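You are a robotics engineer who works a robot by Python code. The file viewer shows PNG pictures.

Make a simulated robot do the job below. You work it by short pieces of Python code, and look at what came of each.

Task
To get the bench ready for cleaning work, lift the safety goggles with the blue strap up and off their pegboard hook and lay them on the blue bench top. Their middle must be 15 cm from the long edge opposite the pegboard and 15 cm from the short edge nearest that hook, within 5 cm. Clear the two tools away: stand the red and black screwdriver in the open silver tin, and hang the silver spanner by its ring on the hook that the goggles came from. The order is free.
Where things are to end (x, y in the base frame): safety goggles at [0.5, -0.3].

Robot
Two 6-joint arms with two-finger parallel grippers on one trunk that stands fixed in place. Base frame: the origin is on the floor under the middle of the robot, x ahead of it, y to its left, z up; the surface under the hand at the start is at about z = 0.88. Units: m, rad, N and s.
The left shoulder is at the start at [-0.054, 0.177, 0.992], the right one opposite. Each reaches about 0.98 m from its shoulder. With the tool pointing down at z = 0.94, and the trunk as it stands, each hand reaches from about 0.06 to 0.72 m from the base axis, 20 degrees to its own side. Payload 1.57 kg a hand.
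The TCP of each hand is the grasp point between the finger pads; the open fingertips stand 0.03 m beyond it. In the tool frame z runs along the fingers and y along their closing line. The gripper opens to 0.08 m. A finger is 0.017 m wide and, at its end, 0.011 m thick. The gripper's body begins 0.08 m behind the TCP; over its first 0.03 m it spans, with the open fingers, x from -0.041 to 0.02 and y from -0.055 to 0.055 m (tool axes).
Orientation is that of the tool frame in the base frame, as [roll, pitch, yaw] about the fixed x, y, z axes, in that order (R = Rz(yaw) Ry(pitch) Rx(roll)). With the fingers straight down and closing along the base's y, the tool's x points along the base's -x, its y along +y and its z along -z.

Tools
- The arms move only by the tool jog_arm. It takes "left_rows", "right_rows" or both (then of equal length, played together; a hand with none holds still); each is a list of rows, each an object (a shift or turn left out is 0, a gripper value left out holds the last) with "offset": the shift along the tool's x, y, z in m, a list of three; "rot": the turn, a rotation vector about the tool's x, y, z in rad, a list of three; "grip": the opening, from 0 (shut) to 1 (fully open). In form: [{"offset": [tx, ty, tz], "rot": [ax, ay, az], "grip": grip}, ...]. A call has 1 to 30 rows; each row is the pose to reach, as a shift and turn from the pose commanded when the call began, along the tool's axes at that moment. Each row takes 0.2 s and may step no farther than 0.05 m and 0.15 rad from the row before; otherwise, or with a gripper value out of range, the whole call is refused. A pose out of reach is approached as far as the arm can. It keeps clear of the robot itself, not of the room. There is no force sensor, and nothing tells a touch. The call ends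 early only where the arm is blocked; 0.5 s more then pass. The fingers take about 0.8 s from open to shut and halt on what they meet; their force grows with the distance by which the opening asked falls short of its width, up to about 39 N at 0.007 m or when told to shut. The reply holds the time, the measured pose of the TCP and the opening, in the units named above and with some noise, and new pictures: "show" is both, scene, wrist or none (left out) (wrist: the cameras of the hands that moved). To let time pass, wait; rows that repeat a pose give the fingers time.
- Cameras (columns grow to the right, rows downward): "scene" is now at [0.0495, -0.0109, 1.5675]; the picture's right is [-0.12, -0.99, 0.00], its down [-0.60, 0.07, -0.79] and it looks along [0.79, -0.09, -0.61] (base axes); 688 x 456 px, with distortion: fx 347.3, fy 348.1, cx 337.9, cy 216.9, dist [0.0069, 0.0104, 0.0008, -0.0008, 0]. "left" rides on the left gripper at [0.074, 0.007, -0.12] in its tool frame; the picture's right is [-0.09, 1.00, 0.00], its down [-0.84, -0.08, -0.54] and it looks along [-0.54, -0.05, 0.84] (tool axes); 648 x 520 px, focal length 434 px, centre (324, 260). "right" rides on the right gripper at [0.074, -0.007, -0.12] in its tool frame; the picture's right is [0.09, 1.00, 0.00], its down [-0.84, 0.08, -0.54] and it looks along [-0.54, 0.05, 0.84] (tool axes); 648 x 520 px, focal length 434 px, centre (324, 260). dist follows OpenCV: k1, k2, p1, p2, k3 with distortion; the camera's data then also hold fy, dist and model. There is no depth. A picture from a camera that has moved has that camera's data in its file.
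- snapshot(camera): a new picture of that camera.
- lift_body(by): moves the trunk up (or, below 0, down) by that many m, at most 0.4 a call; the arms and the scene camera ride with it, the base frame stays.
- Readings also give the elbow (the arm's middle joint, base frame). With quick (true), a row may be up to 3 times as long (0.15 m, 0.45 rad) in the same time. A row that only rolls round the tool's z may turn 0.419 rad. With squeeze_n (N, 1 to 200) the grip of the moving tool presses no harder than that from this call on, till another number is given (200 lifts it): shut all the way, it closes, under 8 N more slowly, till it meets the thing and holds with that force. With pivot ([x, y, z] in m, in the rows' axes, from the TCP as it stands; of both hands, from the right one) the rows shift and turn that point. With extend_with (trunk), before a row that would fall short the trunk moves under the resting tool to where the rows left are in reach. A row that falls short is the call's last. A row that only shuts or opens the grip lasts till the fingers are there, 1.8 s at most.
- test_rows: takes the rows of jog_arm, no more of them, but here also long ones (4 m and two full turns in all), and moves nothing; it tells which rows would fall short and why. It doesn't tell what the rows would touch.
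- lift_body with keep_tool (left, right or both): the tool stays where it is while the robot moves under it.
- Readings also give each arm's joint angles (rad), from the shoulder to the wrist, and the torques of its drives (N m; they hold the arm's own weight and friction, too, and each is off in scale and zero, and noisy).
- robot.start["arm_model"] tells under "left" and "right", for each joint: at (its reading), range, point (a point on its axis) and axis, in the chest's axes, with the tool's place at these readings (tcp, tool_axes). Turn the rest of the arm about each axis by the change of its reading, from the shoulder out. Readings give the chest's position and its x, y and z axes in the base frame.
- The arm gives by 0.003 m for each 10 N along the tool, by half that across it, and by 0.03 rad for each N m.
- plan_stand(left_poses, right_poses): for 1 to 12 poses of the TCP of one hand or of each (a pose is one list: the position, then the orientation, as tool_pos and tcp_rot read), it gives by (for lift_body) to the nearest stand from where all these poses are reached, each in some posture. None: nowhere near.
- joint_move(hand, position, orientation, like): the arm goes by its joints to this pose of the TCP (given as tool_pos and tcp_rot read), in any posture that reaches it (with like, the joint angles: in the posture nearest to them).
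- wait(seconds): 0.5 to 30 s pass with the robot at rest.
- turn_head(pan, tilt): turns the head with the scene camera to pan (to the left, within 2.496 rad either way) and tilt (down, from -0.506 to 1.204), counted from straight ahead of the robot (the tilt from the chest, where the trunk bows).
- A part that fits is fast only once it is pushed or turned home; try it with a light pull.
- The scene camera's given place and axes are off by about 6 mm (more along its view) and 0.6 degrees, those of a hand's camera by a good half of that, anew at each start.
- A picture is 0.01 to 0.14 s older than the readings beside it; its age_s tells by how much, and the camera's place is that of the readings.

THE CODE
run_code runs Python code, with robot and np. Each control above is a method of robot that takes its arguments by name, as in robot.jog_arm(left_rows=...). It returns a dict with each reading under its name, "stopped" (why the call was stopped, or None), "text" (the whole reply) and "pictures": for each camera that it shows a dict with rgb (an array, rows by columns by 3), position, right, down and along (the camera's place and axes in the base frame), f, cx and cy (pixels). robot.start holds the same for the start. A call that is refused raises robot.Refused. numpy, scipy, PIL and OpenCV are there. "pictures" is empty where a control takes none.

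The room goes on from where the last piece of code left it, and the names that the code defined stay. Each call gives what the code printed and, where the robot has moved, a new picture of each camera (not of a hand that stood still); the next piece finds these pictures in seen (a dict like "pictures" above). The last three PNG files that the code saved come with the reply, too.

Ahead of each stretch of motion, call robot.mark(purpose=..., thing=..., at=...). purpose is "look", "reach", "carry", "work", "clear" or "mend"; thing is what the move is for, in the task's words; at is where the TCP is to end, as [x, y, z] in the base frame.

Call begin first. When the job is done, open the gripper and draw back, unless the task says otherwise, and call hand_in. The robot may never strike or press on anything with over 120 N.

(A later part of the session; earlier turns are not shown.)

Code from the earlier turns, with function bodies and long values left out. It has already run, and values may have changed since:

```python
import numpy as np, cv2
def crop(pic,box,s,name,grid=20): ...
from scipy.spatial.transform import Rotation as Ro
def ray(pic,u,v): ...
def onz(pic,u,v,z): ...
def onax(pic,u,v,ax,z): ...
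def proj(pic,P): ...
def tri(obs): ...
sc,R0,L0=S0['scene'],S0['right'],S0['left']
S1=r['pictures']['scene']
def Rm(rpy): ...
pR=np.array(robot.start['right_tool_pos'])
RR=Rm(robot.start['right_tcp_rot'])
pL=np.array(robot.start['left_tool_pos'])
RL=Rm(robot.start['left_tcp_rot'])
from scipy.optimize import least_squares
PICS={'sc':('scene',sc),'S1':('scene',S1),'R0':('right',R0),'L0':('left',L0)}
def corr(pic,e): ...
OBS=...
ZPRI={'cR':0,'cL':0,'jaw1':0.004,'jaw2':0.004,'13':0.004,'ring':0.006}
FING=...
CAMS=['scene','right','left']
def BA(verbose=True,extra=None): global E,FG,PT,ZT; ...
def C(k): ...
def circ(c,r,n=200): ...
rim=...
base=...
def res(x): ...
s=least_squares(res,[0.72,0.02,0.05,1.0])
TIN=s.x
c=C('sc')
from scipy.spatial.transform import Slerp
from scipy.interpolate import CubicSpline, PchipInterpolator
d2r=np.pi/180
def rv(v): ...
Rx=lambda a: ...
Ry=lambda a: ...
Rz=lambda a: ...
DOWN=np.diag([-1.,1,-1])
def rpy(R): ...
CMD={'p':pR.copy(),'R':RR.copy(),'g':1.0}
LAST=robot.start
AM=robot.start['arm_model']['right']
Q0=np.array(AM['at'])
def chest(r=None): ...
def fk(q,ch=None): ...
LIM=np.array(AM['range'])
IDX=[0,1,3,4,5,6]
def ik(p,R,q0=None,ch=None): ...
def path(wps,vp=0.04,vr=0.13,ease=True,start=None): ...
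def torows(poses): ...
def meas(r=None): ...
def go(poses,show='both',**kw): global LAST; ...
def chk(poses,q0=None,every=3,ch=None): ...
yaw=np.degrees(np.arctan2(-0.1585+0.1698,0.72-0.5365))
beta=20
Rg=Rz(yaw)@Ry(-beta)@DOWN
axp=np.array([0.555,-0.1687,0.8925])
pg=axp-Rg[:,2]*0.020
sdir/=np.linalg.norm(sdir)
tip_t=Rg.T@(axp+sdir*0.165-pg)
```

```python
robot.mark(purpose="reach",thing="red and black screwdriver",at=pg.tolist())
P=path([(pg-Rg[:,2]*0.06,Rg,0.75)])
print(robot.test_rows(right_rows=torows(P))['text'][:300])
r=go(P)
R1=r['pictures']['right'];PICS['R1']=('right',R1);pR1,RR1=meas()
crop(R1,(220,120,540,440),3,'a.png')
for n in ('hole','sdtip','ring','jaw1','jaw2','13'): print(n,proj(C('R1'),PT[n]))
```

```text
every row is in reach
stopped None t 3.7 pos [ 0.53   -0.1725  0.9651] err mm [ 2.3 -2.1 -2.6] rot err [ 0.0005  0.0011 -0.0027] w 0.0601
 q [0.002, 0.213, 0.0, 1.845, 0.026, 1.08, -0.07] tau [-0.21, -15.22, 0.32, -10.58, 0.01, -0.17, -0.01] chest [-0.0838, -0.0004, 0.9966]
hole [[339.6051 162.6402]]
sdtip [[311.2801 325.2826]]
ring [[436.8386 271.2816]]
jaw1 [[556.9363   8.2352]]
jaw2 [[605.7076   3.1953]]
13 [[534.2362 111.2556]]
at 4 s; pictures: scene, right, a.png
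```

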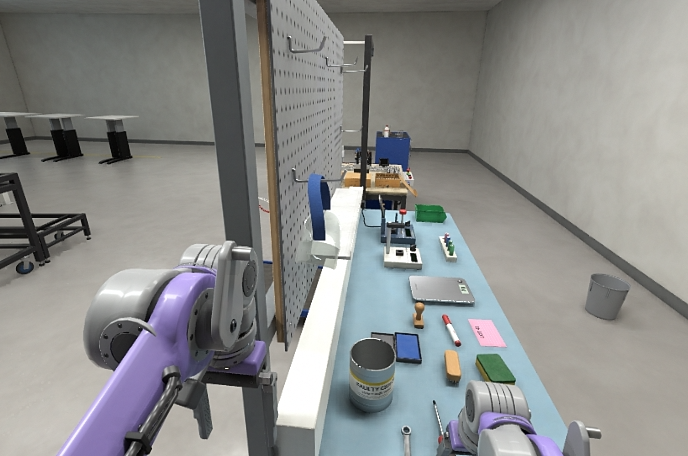

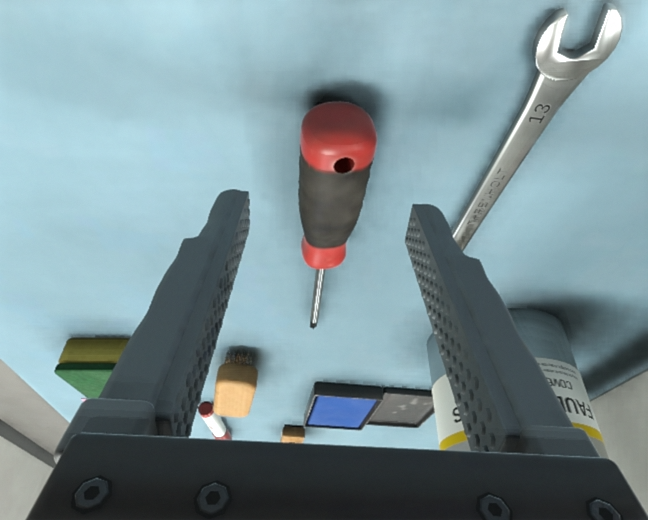

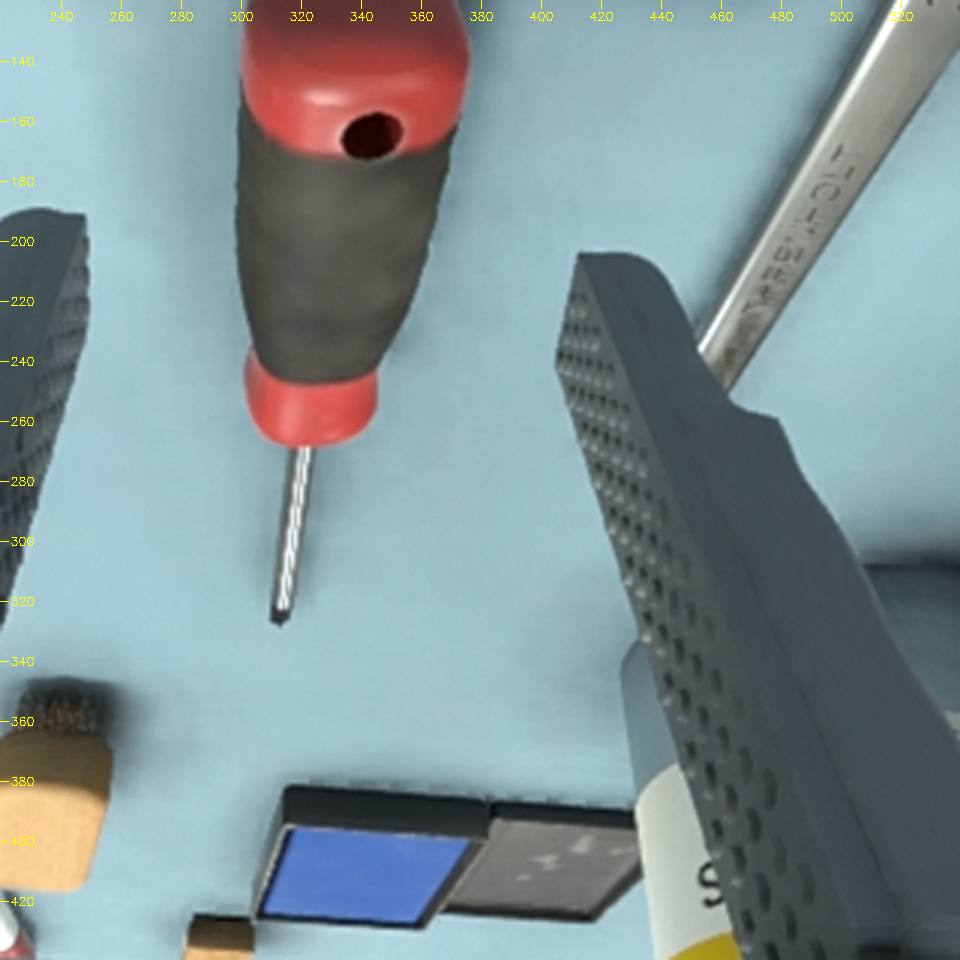

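```python
r=robot.snapshot(camera='right');print(r['text'])
R1=r['pictures']['right'];print(R1['position'],PICS['R1'][1]['position'],R1['age_s']);PICS['R1']=('right',R1)
crop(R1,(480,0,648,170),5,'a.png',10)
crop(R1,(280,140,400,340),5,'b.png',10)
```

```text
taken
[ 0.4174 -0.1854  1.0542] [ 0.4174 -0.1854  1.0542] 0.035
at 4 s; pictures: a.png, b.png
```

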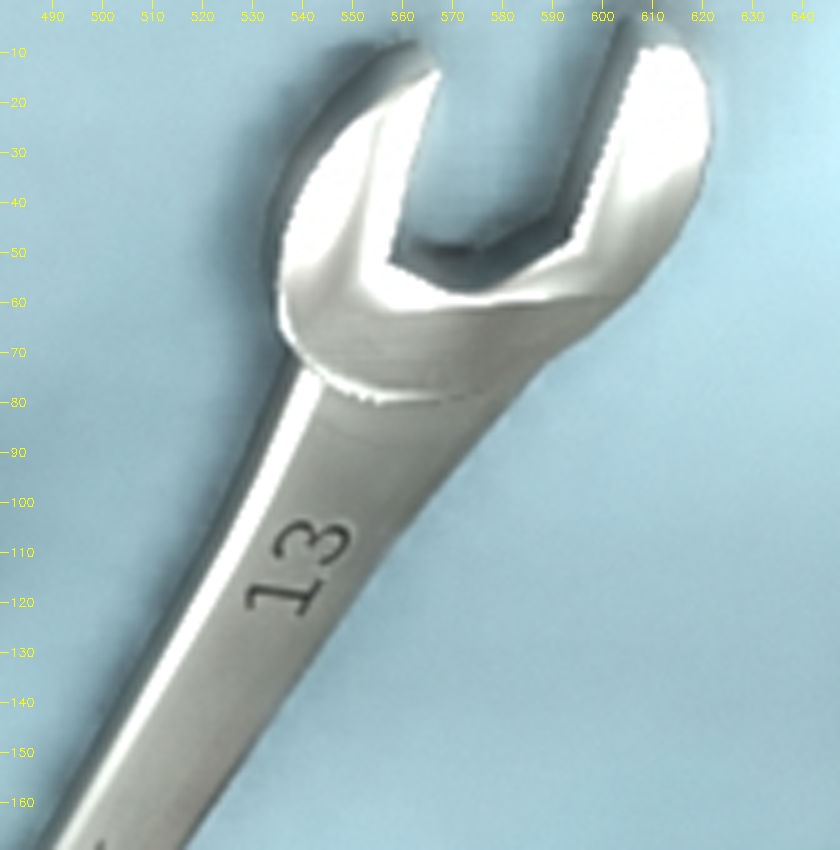

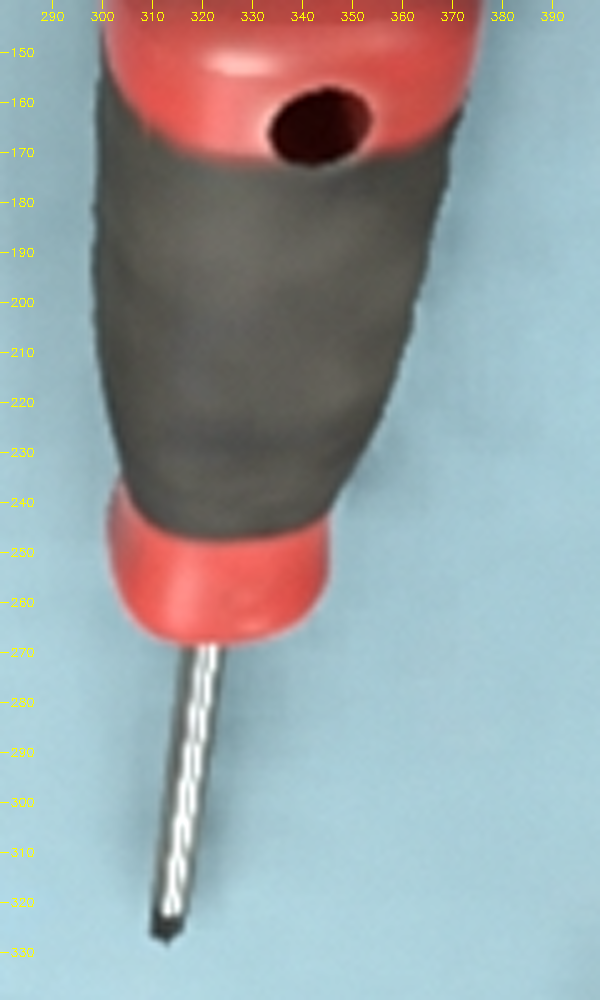

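```python
OBS['hole'].append(('R1',343.6,165));OBS['sdtip'].append(('R1',312.7,326.5))
OBS['13'].append(('R1',539.3,113));OBS['jaw1'].append(('R1',566,13));OBS['jaw2'].append(('R1',611,8.5));OBS['padR'].append(('R1',315.5,395))
FING['R1']=None;del FING['R1']
BA()
c=C('R1')
for n,(u,v,z) in dict(l1=(301,140,0.894),r1=(376,140,0.894),l2=(298.2,195,0.893),r2=(364,195,0.893),l4=(301,247,.892),r4=(345.3,249,.892)).items(): print(n,onz(c,u,v,z))
```

```text
cost 20.10863043366275 zt 0.8793383108513012 0.0017884366625664809 [0.0283 0.0082]
scene [ 0.0026 -0.0034 -0.006   0.0034  0.0063 -0.0112]
right [-0.0025 -0.003   0.0018 -0.0011  0.0037  0.0034]
left [ 0.002  -0.0007  0.0009  0.0009  0.0065  0.0019]
hole [ 0.5348 -0.1661  0.9106] [0.0015 0.0005 0.002 ] [[0.3, -0.1], [0.1, -0.1], [0.1, -0.2], [-0.0, 0.1]]
sdtip [ 0.7233 -0.1562  0.8841] [0.0035 0.0008 0.0023] [[-0.3, 0.1], [-0.2, -0.1], [0.0, 0.1]]
ring [ 0.6343 -0.0844  0.8855] [0.0021 0.0011 0.0022] [[-0.1, 0.5], [-0.1, 0.4], [-0.1, 0.3]]
jaw1 [ 0.475  -0.0957  0.8834] [0.0009 0.0008 0.0018] [[-0.1, -0.4], [1.2, 0.4], [-0.2, 0.1], [-0.2, -0.3]]
jaw2 [ 0.4712 -0.0807  0.883 ] [0.0008 0.0009 0.0017] [[0.8, -0.1], [0.3, 0.5], [0.1, 0.4], [0.0, -0.3]]
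13 [ 0.514  -0.084   0.8849] [0.001  0.0009 0.0017] [[-0.3, -0.5], [0.5, -0.6], [0.4, 0.2], [-0.1, 0.3]]
cR [ 0.3527 -0.4483  0.8785] [0.0014 0.0018 0.0024] [[-0.4, -2.6], [-0.1, -0.5]]
cL [0.3492 0.1691 0.8789] [0.001  0.001  0.0023] [[-0.2, -0.6], [-0.1, -0.2]]
trunkTR [0.5008 0.097  1.0259] [0.003  0.0014 0.0043] [[-0.0, 0.4], [-0.2, 0.8]]
trunkTL [0.512  0.1726 1.0095] [0.0046 0.0009 0.0065] [[-0.0, 0.3], [-0.2, 0.6]]
padR [ 0.8554 -0.1359  0.8908] [0.0038 0.0011 0.002 ] [[0.2, -1.0], [-0.0, 0.3], [0.7, 0.6], [0.4, -0.3]]
hookroot [0.6318 0.1539 1.4685] [0.0344 0.0094 0.0075] [[0.2, -0.2], [-0.2, 0.2]]
hooktip [0.6115 0.0606 1.4739] [0.0331 0.0044 0.0072] [[-0.3, 0.2], [0.4, -0.3]]
strapN [0.5481 0.0853 1.3758] [0.0279 0.0052 0.012 ] [[0.1, -0.1], [-0.1, 0.1]]
strapF [0.7121 0.1007 1.3702] [0.0447 0.0072 0.015 ] [[0.2, -0.2], [-0.2, 0.2]]
l1 [ 0.5378 -0.1844  0.894 ]
r1 [ 0.5324 -0.1521  0.894 ]
l2 [ 0.5723 -0.1823  0.893 ]
r2 [ 0.5666 -0.1497  0.893 ]
l4 [ 0.6147 -0.1765  0.892 ]
r4 [ 0.612  -0.1507  0.892 ]
at 4 s; pictures: none, as the robot has not moved
```

```python
def sync(rot=False):
    p,R=meas();CMD['p']=p.copy()
    if rot: CMD['R']=R
sync()
axp=np.array([0.555,-0.167,0.8955])
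pg=axp-Rg[:,2]*0.0195
robot.mark(purpose="reach",thing="red and black screwdriver",at=pg.tolist())
P=path([(pg,Rg,0.66)],vp=0.018)
r=go(P+[(pg,Rg,0.0)])
```

```text
stopped None t 5.7 pos [ 0.5472 -0.167   0.917 ] err mm [-1.1  0.4  3.2] rot err [-0.0005 -0.001  -0.0041] w 0.033
 q [-0.01, 0.325, 0.0, 1.963, 0.019, 1.079, -0.054] tau [-1.27, -16.88, 0.61, -10.03, 0.05, -0.11, 0.05] chest [-0.0838, -0.0004, 0.9966]
at 6 s; pictures: scene, right
```

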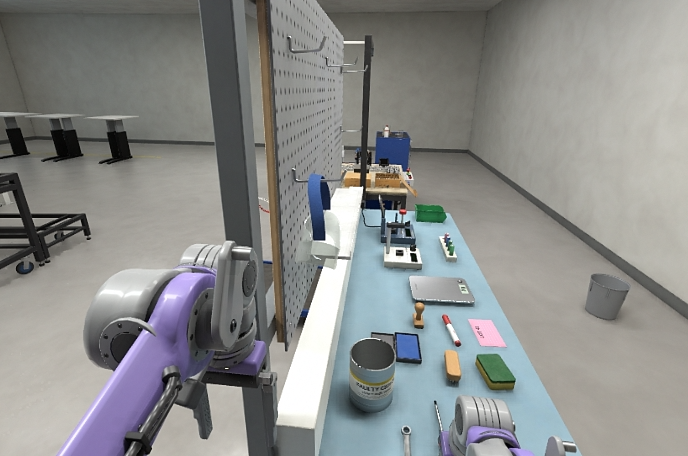

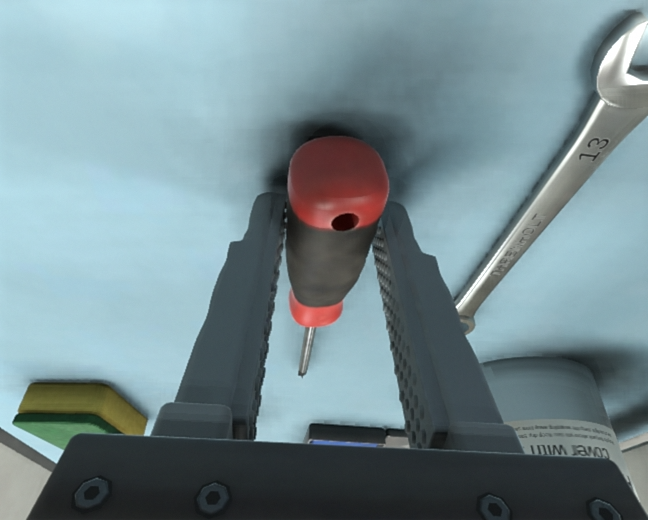

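```python
CMD['p']=CMD['p']+np.array([-0.0023,0.0021,0.0026])
R2=r['pictures']['right'];PICS['R2']=('right',R2);pR2,RR2=meas()
crop(R2,(230,120,430,390),4,'a.png',10)
crop(R2,(440,0,648,350),3,'b.png',10)
for n in ('hole','sdtip','ring','13'): print(n,proj(C('R2'),PT[n]),RR2.T@(PT[n]-pR2))
print(RR2.T@(axp-pR2))
```

```text
hole [[340.8349 219.88  ]] [0.0138 0.0017 0.0018]
sdtip [[307.3837 374.5029]] [-0.1545  0.0007  0.0914]
ring [[455.9268 324.5308]] [-0.0753  0.0775  0.061 ]
13 [[597.6447 148.5862]] [0.0377 0.0848 0.0204]
[ 0.0001 -0.0004  0.0229]
at 6 s; pictures: a.png, b.png
```

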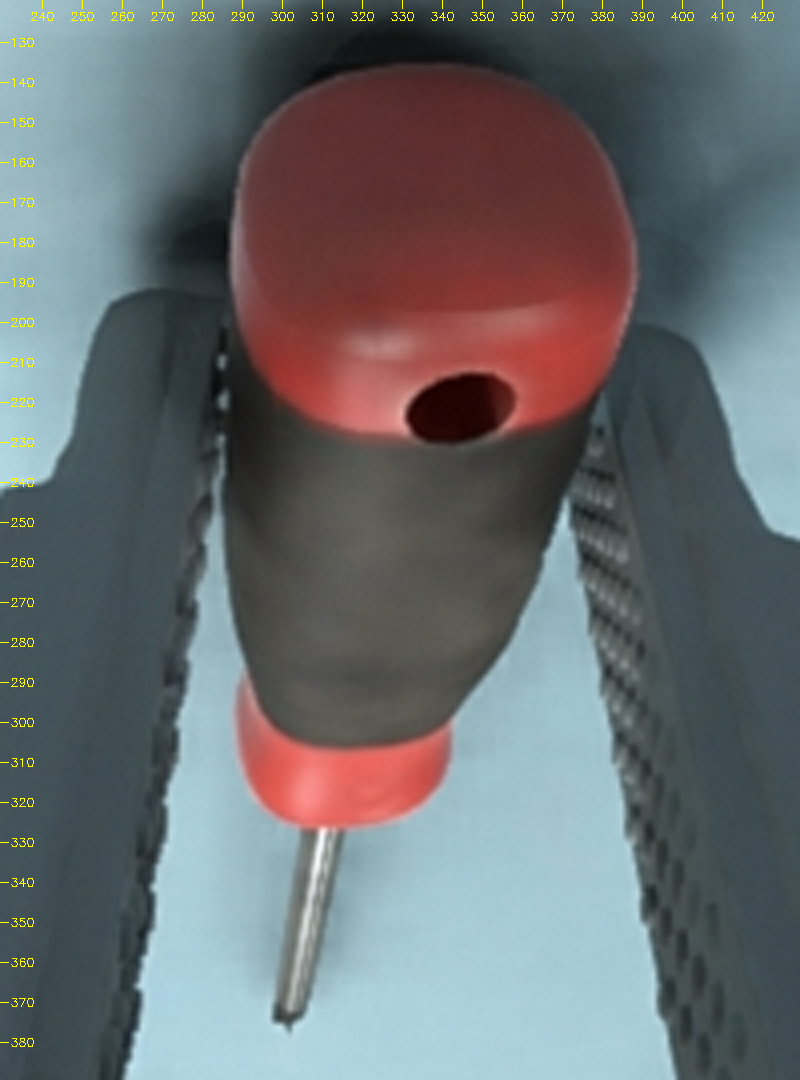

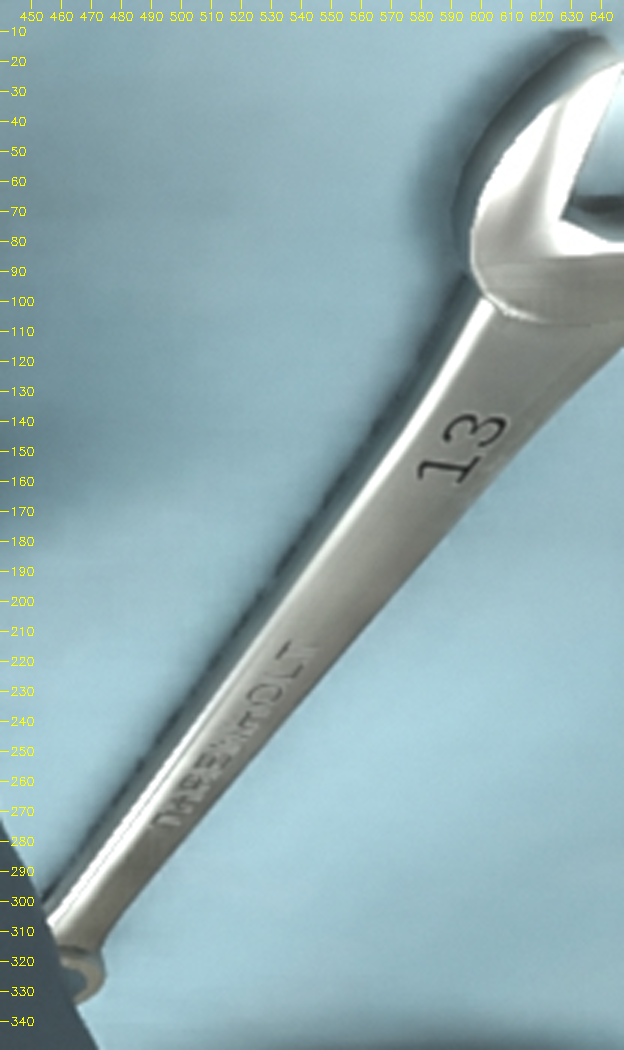

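```python
tip_t=np.array([-0.1545,-0.003,0.0914]);ax_t=np.array([0,0,0.023]);sd_t=(tip_t-ax_t)/np.linalg.norm(tip_t-ax_t)
def res(x):
    r=[]
    for D,z in((rim,x[3]),(base,ZT)):
        for k,pts in D.items():
            for u,v in pts:
                P=onz(C(k),u,v,z);r.append(np.hypot(P[0]-x[0],P[1]-x[1])-x[2])
    return np.array(r)
s=least_squares(res,[0.72,0.02,0.05,1.0]);TIN=s.x;print(TIN)
psi=42;lean=20
a_sd=np.degrees(np.arctan2(sd_t[2],-sd_t[0]));print(a_sd)
Rtop=np.array([[0,0,1.],[0,-1,0],[1,0,0]])  # x up, z forward
print(np.linalg.det(Rtop))
Rp=Rz(psi)@Ry(a_sd-lean)@Rtop
print(Rp@sd_t,Rp[:,2])
tipw=np.array([TIN[0],TIN[1],0.885])+Rz(psi)@[0.011,0,0]
pp=tipw-Rp@tip_t
pa=pp+[0,0,0.15]
sl=Slerp([0,1],Ro.from_matrix([Rg,Rp]));print('angle',np.degrees((Ro.from_matrix(Rg).inv()*Ro.from_matrix(Rp)).magnitude()))
wps=[(CMD['p']+[0,0,0.05],Rg,0),(np.array([0.555,-0.16,1.09]),sl(0.3).as_matrix(),0),(np.array([0.61,-0.11,1.185]),sl(0.72).as_matrix(),0),(pa,Rp,0)]
P=path(wps)
print(len(P));chk(P)
for p,R,g in P: print(p+R@tip_t, 'cam',p+R@[0.074,0,-0.12])
print(robot.test_rows(right_rows=torows(P))['text'][:300])
```

```text
[ 0.7286 -0.0018  0.054   1.0051]
23.87985585427816
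1.0
[ 0.2423  0.242  -0.9395] [ 0.7414  0.6676 -0.0677]
angle 157.1577750168588
25
0 [ 0.546  -0.1653  0.9378] [-0.01  0.29  1.9   0.02  1.08 -0.05] 0.0 wrist [ 0.4709 -0.1699  1.1445]
3 [ 0.548  -0.1642  1.03  ] [0.04 0.24 1.61 0.18 1.15 0.02] 0.0 wrist [ 0.4855 -0.1966  1.2384]
6 [ 0.5519 -0.1619  1.0685] [0.12 0.29 1.5  0.43 1.26 0.16] 0.0 wrist [ 0.5015 -0.2401  1.2679]
9 [ 0.559  -0.157   1.1084] [0.19 0.34 1.42 0.66 1.35 0.34] 0.0 wrist [ 0.5105 -0.2775  1.2859]
12 [ 0.5739 -0.1434  1.1464] [0.23 0.36 1.39 0.9  1.38 0.57] 0.0 wrist [ 0.5142 -0.2979  1.2912]
15 [ 0.594  -0.1246  1.1744] [0.23 0.36 1.43 1.12 1.33 0.82] 0.0 wrist [ 0.5127 -0.2991  1.2808]
18 [ 0.6196 -0.1016  1.1879] [0.2  0.34 1.52 1.32 1.2  1.07] 0.0 wrist [ 0.5106 -0.2803  1.2555]
21 [ 0.6528 -0.0729  1.1939] [0.12 0.34 1.61 1.5  0.97 1.3 ] 0.0 wrist [ 0.5118 -0.2385  1.2273]
24 [ 0.6787 -0.0507  1.1953] [0.04 0.35 1.65 1.63 0.77 1.44] 0.0 wrist [ 0.5156 -0.1976  1.2102]
[ 0.7223 -0.1575  0.9047] cam [ 0.4357 -0.1721  1.0252]
[ 0.7223 -0.1578  0.943 ] cam [ 0.4358 -0.1721  1.0639]
[ 0.7223 -0.1651  0.9717] cam [ 0.4391 -0.1721  1.1008]
[ 0.7213 -0.1733  0.9841] cam [ 0.4432 -0.1725  1.124 ]
[ 0.7197 -0.1802  0.9905] cam [ 0.4474 -0.1733  1.1412]
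[ 0.7173 -0.1862  0.9945] cam [ 0.4516 -0.1746  1.1564]
[ 0.7141 -0.1911  0.9972] cam [ 0.4563 -0.1763  1.1711]
[ 0.7105 -0.1943  0.9998] cam [ 0.4609 -0.1782  1.1852]
[ 0.7066 -0.1959  1.0039] cam [ 0.4662 -0.1802  1.2011]
[ 0.7034 -0.195   1.0087] cam [ 0.4722 -0.1814  1.2168]
[ 0.7007 -0.1917  1.0131] cam [ 0.4789 -0.1817  1.2313]
[ 0.6985 -0.1861  1.0172] cam [ 0.4861 -0.1813  1.2447]
[ 0.6969 -0.1788  1.0205] cam [ 0.4933 -0.1804  1.2559]
[ 0.6957 -0.1693  1.0234] cam [ 0.5009 -0.179   1.2661]
[ 0.695  -0.1586  1.0257] cam [ 0.5085 -0.1771  1.2743]
[ 0.6948 -0.1459  1.0274] cam [ 0.5164 -0.1748  1.2808]
[ 0.6954 -0.1316  1.0283] cam [ 0.5246 -0.1719  1.2854]
[ 0.6969 -0.1155  1.0279] cam [ 0.5334 -0.1685  1.2874]
[ 0.6996 -0.0986  1.0272] cam [ 0.5423 -0.1644  1.2877]
[ 0.7041 -0.0797  1.0274] cam [ 0.552  -0.159   1.2871]
[ 0.7102 -0.0598  1.0283] cam [ 0.562  -0.1526  1.2858]
[ 0.7174 -0.0395  1.0298] cam [ 0.5719 -0.1454  1.2838]
[ 0.7256 -0.019   1.0319] cam [ 0.5818 -0.1376  1.2812]
[ 0.733  -0.0024  1.0339] cam [ 0.5897 -0.1308  1.2787]
[0.7367 0.0055 1.035 ] cam [ 0.5935 -0.1275  1.2773]
every row is in reach
at 6 s; pictures: scene
```

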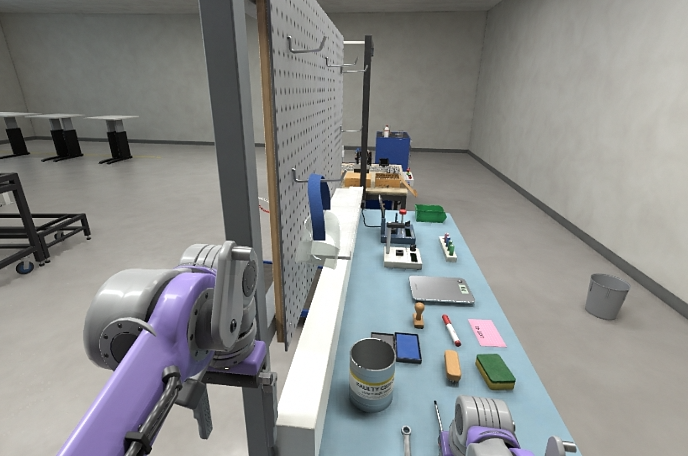

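```python
pa=pp+[0,0,0.155]
wps=[(CMD['p']+[0,0,0.05],Rg,0),(np.array([0.555,-0.16,1.095]),sl(0.3).as_matrix(),0),(np.array([0.61,-0.11,1.192]),sl(0.72).as_matrix(),0),(pa,Rp,0)]
P=path(wps)
robot.mark(purpose="carry",thing="red and black screwdriver",at=pp.tolist())
r=go(P)
R3=r['pictures']['right'];S3=r['pictures']['scene'];PICS['R3']=('right',R3);PICS['S3']=('scene',S3);pR3,RR3=meas()
def draw(k,pts,col=(255,0,0),rgb=None):
    im=(PICS[k][1]['rgb'] if rgb is None else rgb).copy()
    for u,v in proj(C(k),np.array(pts)):
        if abs(u)<2000 and abs(v)<2000: cv2.circle(im,(int(round(u)),int(round(v))),0,col,-1)
    return im
pts=np.vstack([circ([TIN[0],TIN[1],TIN[3]],TIN[2],40),pR3+RR3@tip_t])
crop(draw('R3',pts),(200,100,460,460),3,'a.png')
crop(draw('S3',pts),(320,220,460,420),5,'b.png')
print(proj(C('R3'),pR3+RR3@tip_t),proj(C('S3'),pR3+RR3@tip_t))
```

```text
stopped None t 11.3 pos [ 0.6798 -0.0514  1.1993] err mm [ 1.1 -0.7 -1. ] rot err [ 0.0015  0.0001 -0.0025] w 0.0326
 q [0.038, 0.349, 0.0, 1.641, 1.627, 0.77, 1.436] tau [-0.05, -19.02, 0.35, -11.87, 0.73, 0.23, 0.07] chest [-0.0837, -0.0004, 0.9966]
[[303.7269 375.8961]] [[369.9363 338.4784]]
at 11 s; pictures: scene, right, a.png, b.png
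```

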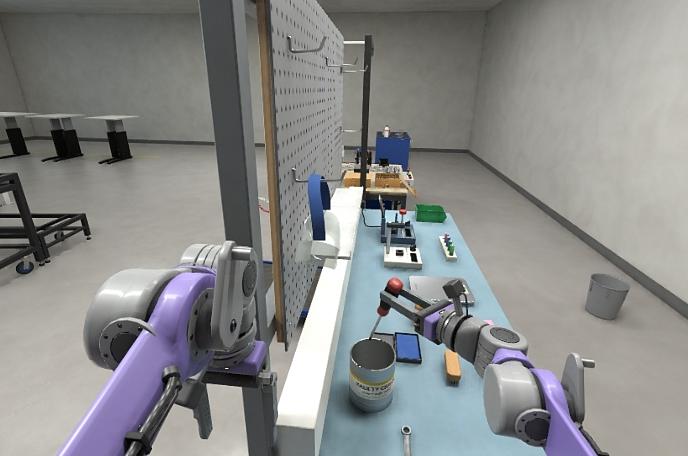

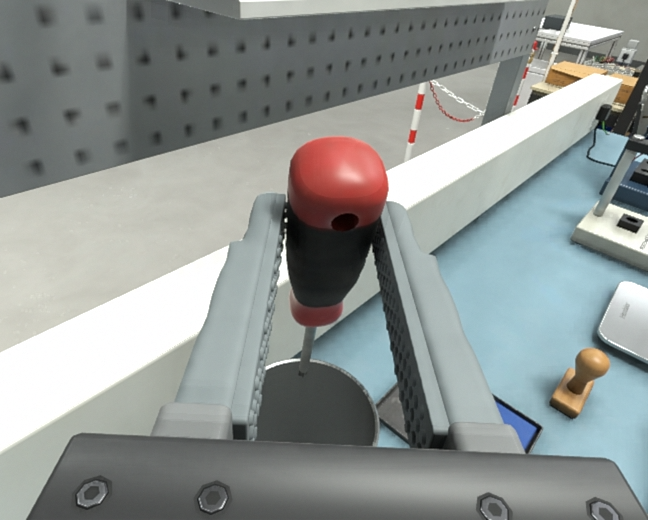

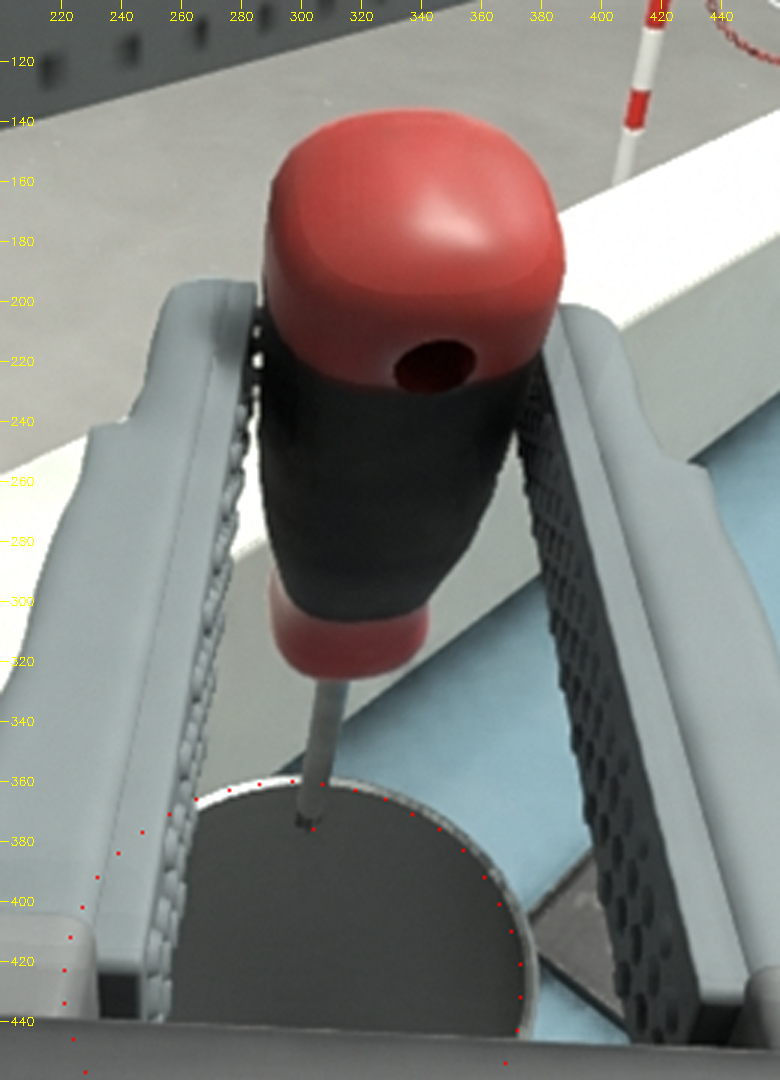

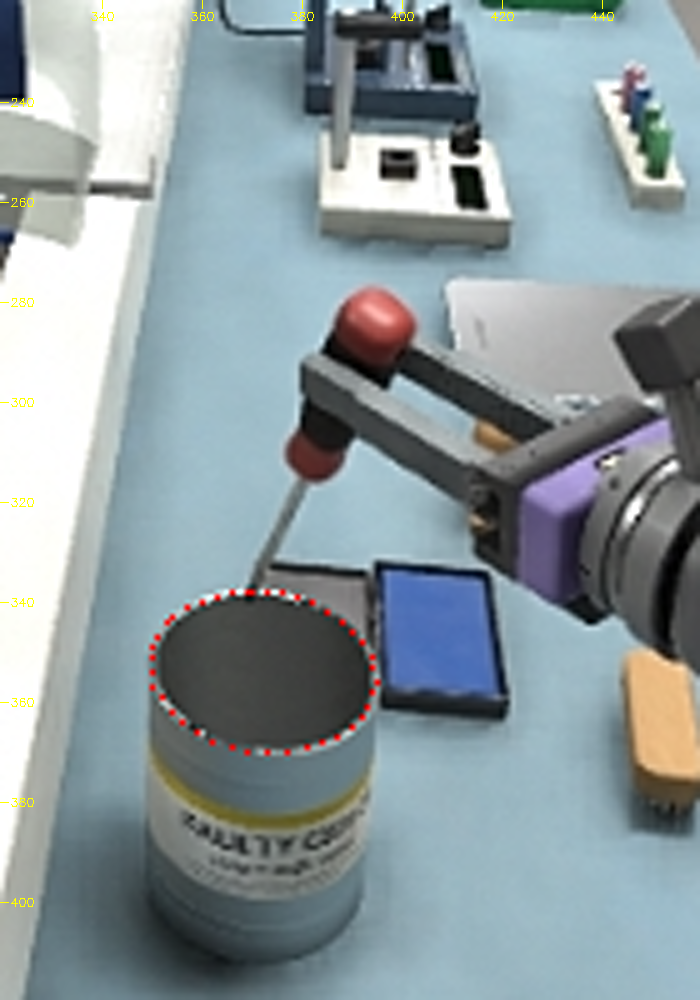

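```python
pp2=pp+np.array([0.0005,-0.001,-0.001])
P=path([(pp2+[0,0,0.02],Rp,0)],vp=0.035,ease=False)+[(pp2+[0,0,0.008],Rp,0),(pp2+[0,0,0.002],Rp,0),(pp2,Rp,0)]
r=go(P)
R4=r['pictures']['right'];S4=r['pictures']['scene'];PICS['R4']=('right',R4);PICS['S4']=('scene',S4);pR4,RR4=meas()
pts=np.vstack([circ([TIN[0],TIN[1],TIN[3]],TIN[2],40),pR4+RR4@tip_t])
crop(draw('R4',pts),(160,100,500,460),2,'a.png')
crop(S4,(330,300,470,430),6,'b.png')
```

```text
stopped None t 13.0 pos [ 0.6787 -0.0519  1.0457] err mm [-0.5 -0.2  1.4] rot err [ 0.008  -0.0062 -0.0015] w 0.0326
 q [0.04, 0.538, 0.0, 2.061, 1.639, 0.771, 1.429] tau [-0.26, -17.99, 0.51, -8.33, -0.32, 0.17, -0.05] chest [-0.0843, -0.0004, 0.9966]
at 13 s; pictures: scene, right, a.png, b.png
```

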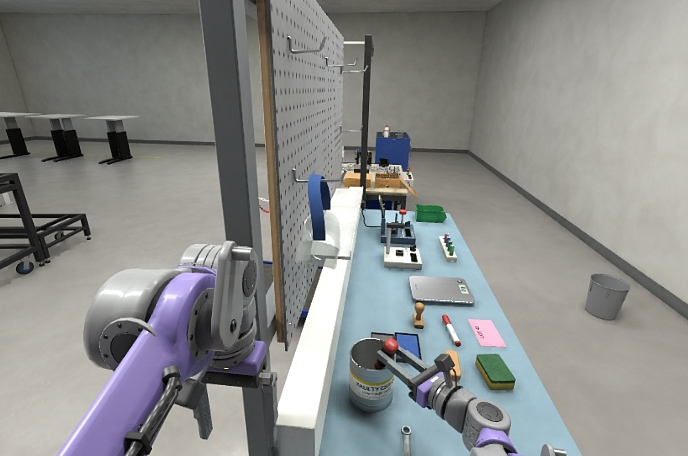

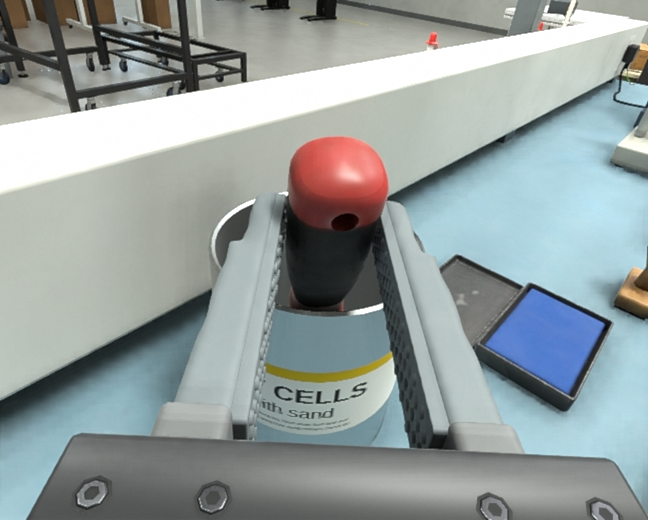

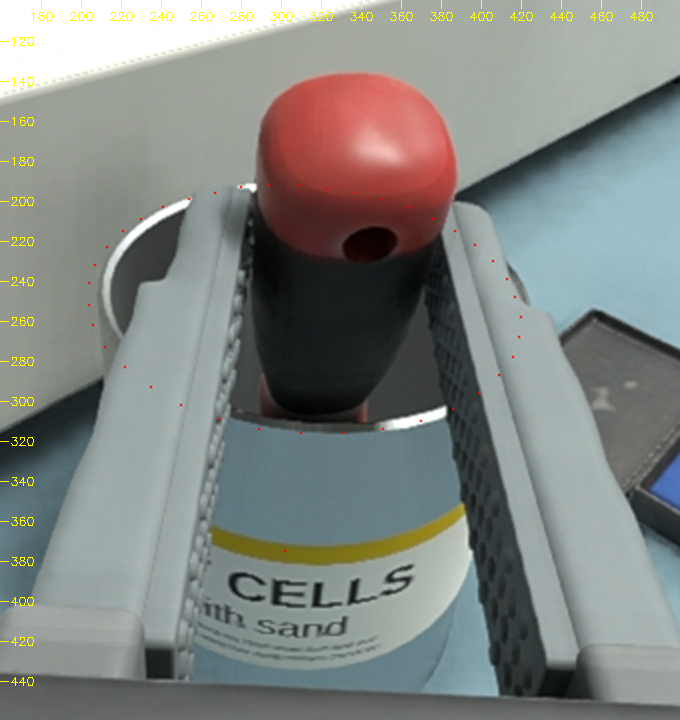

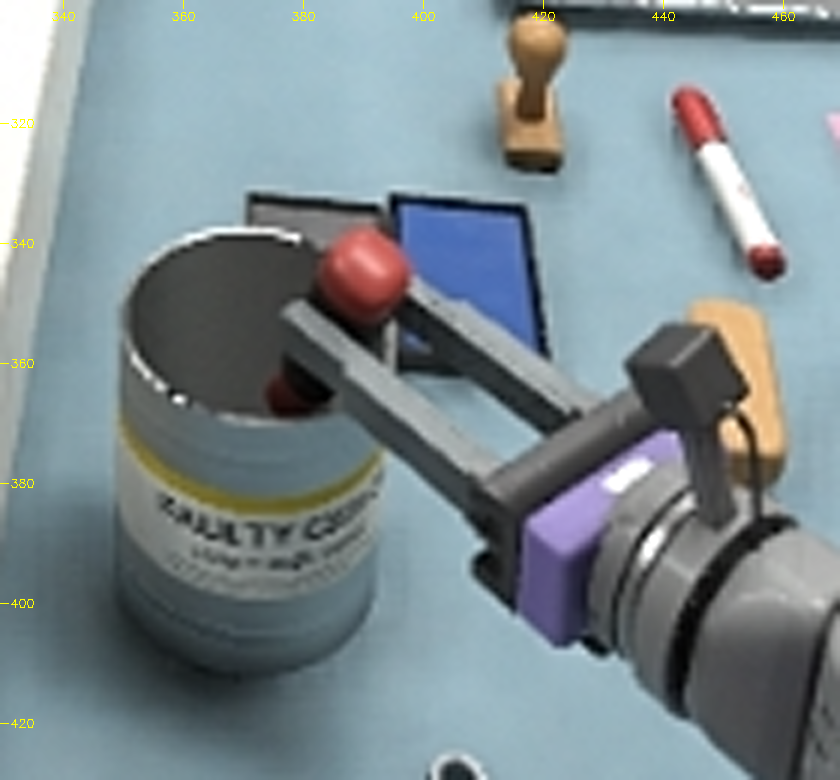

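```python
Rgg=Rz(90)@Ry(-15)@Rtop
print(Rgg)
for x in (0.53,0.55,0.58,0.61):
    for ch in (chest(),):
        print(x,ik(np.array([x,0.075,1.385]),Rgg),ik(np.array([x,-0.05,1.43]),Rgg))
print(robot.plan_stand(right_poses=[[0.57,0.075,1.385]+rpy(Rgg).tolist(),[0.57,0.0,1.44]+rpy(Rgg).tolist()])['text'])
ppre=np.array([0.545,-0.06,1.415])
zb=Rp[:,2]
sl=Slerp([0,1],Ro.from_matrix([Rp,Rgg]))
wps=[(CMD['p']-zb*0.055+[0,0,0.015],Rp,0.8),(np.array([0.585,-0.105,1.2]),sl(0.4).as_matrix(),0.7),(ppre,Rgg,0.6)]
P=path(wps);print(len(P));chk(P)
print(robot.test_rows(right_rows=torows(P))['text'][:300])
```

```text
[[-0.      1.      0.    ]
 [-0.2588 -0.      0.9659]
 [ 0.9659  0.      0.2588]]
0.53 (array([-0.0742,  0.3932,  0.    ,  1.2568,  1.8302,  1.5356,  1.4146]), np.float64(1.8801106862538112e-08)) (array([0.1615, 0.4668, 0.    , 1.067 , 1.835 , 1.7633, 1.4757]), np.float64(5.472921487339021e-09))
0.55 (array([-0.0715,  0.4727,  0.    ,  1.209 ,  1.8302,  1.5382,  1.4153]), np.float64(2.940109668505748e-13)) (array([0.1557, 0.5763, 0.    , 0.9876, 1.8347, 1.7577, 1.4741]), np.float64(1.9856185754511656e-11))
0.58 (array([-0.0679,  0.6193,  0.    ,  1.1044,  1.8301,  1.5417,  1.4162]), np.float64(2.333198076439168e-09)) (array([0.1472, 0.8004, 0.    , 0.8004, 1.8511, 1.7313, 1.4747]), np.float64(0.006669060840771223))
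0.61 (array([-0.0656,  0.8763,  0.    ,  0.8763,  1.8395,  1.5323,  1.4165]), np.float64(0.004077123640058655)) (array([0.1379, 0.8249, 0.    , 0.8249, 1.8899, 1.6763, 1.4771]), np.float64(0.02303856443595035))
by: None
13
0 [ 0.665  -0.0659  1.0482] [0.07 0.5  2.07 1.62 0.8  1.44] 0.0 wrist [ 0.5019 -0.2128  1.0631]
3 [ 0.6058 -0.101   1.126 ] [0.18 0.32 1.95 1.66 1.06 1.44] 0.0 wrist [ 0.4638 -0.2691  1.1297]
6 [ 0.5765 -0.1038  1.2336] [0.25 0.31 1.67 1.73 1.41 1.45] 0.0 wrist [ 0.4856 -0.3031  1.2125]
9 [ 0.554  -0.0852  1.3401] [0.23 0.37 1.37 1.79 1.65 1.47] 0.0 wrist [ 0.5156 -0.2975  1.2973]
12 [ 0.545 -0.06   1.415] [0.17 0.52 1.08 1.84 1.78 1.48] 0.0 wrist [ 0.545  -0.2725  1.3581]
every row is in reach
at 13 s; pictures: scene
```

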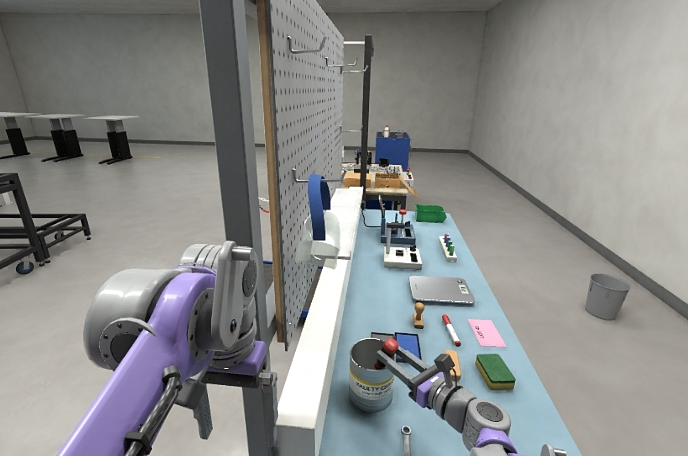

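```python
robot.mark(purpose="clear",thing="red and black screwdriver",at=(CMD['p']-zb*0.055+[0,0,0.03]).tolist())
p0=CMD['p'].copy()
r=go([(p0,Rp,0.48),(p0,Rp,0.8),(p0-zb*0.02+[0,0,0.006],Rp,0.8),(p0-zb*0.05+[0,0,0.025],Rp,0.8)],show='none')
robot.mark(purpose="reach",thing="safety goggles",at=[0.55,0.075,1.39])
wps=[(np.array([0.585,-0.105,1.2]),sl(0.4).as_matrix(),0.7),(ppre,Rgg,0.6)]
r=go(path(wps))
R5=r['pictures']['right'];S5=r['pictures']['scene'];PICS['R5']=('right',R5);PICS['S5']=('scene',S5);pR5,RR5=meas()
crop(S5,(330,300,470,430),6,'b.png')
```

```text
stopped None t 15.1 pos [ 0.6412 -0.0858  1.0731] err mm [-1.  -0.7  0.4] rot err [ 0.0004  0.0004 -0.0015] w 0.0635
 q [0.108, 0.405, 0.0, 2.047, 1.621, 0.838, 1.442] tau [-0.34, -17.51, 0.34, -10.35, 0.75, 0.32, -0.04] chest [-0.0838, -0.0003, 0.9965]
stopped None t 17.9 pos [ 0.546  -0.0612  1.4161] err mm [ 1.  -1.2  1.1] rot err [-0.001   0.0044 -0.0016] w 0.0474
 q [0.178, 0.522, 0.0, 1.077, 1.836, 1.775, 1.484] tau [0.19, -20.32, 0.5, -9.82, 0.97, 0.13, 0.03] chest [-0.0839, -0.0005, 0.9965]
at 18 s; pictures: scene, right, b.png
```

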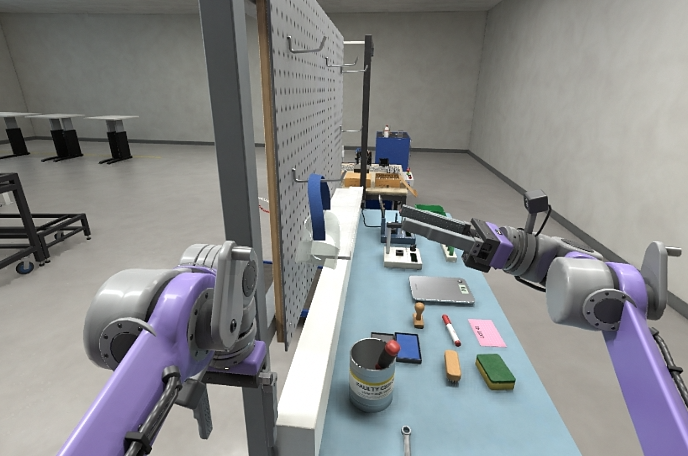

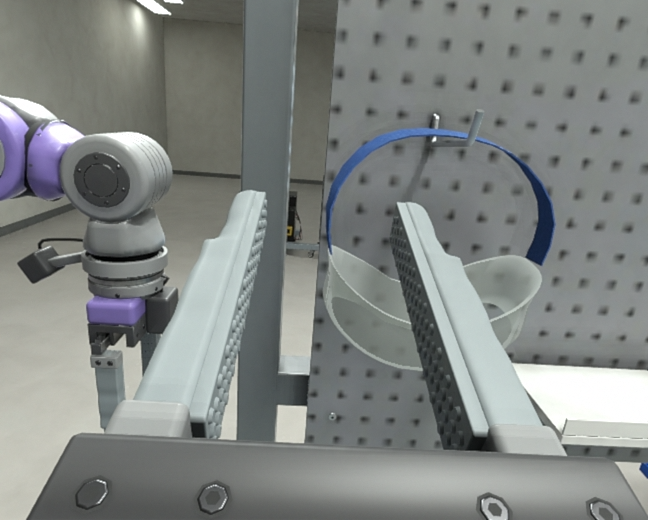

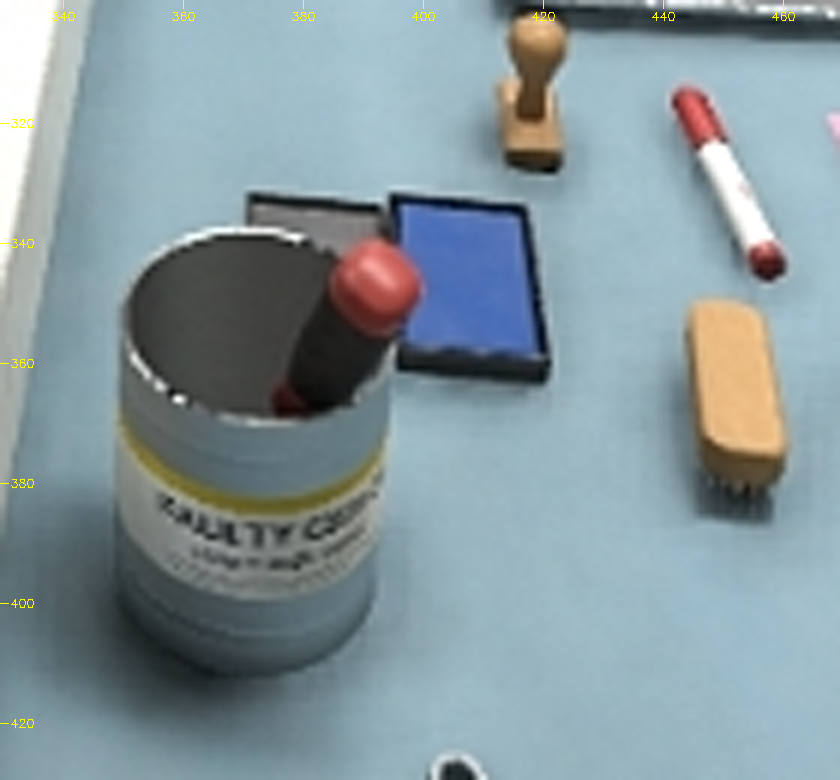

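```python
def avg(cam,n=6):
    ps=[robot.snapshot(camera=cam)['pictures'][cam] for _ in range(n)]
    q=dict(ps[-1]);q['rgb']=np.mean([p['rgb'].astype(float) for p in ps],0).round().astype(np.uint8)
    for k in('position','right','down','along'): q[k]=np.mean([p[k] for p in ps],0)
    return q
R5=avg('right');S5=avg('scene');PICS['R5']=('right',R5);PICS['S5']=('scene',S5)
crop(R5,(310,95,570,385),4,'a.png',10)
crop(R5,(410,95,510,165),10,'b.png',10)
crop(S5,(285,160,355,200),14,'c.png',5)
```

```text
at 18 s; pictures: a.png, b.png, c.png
```

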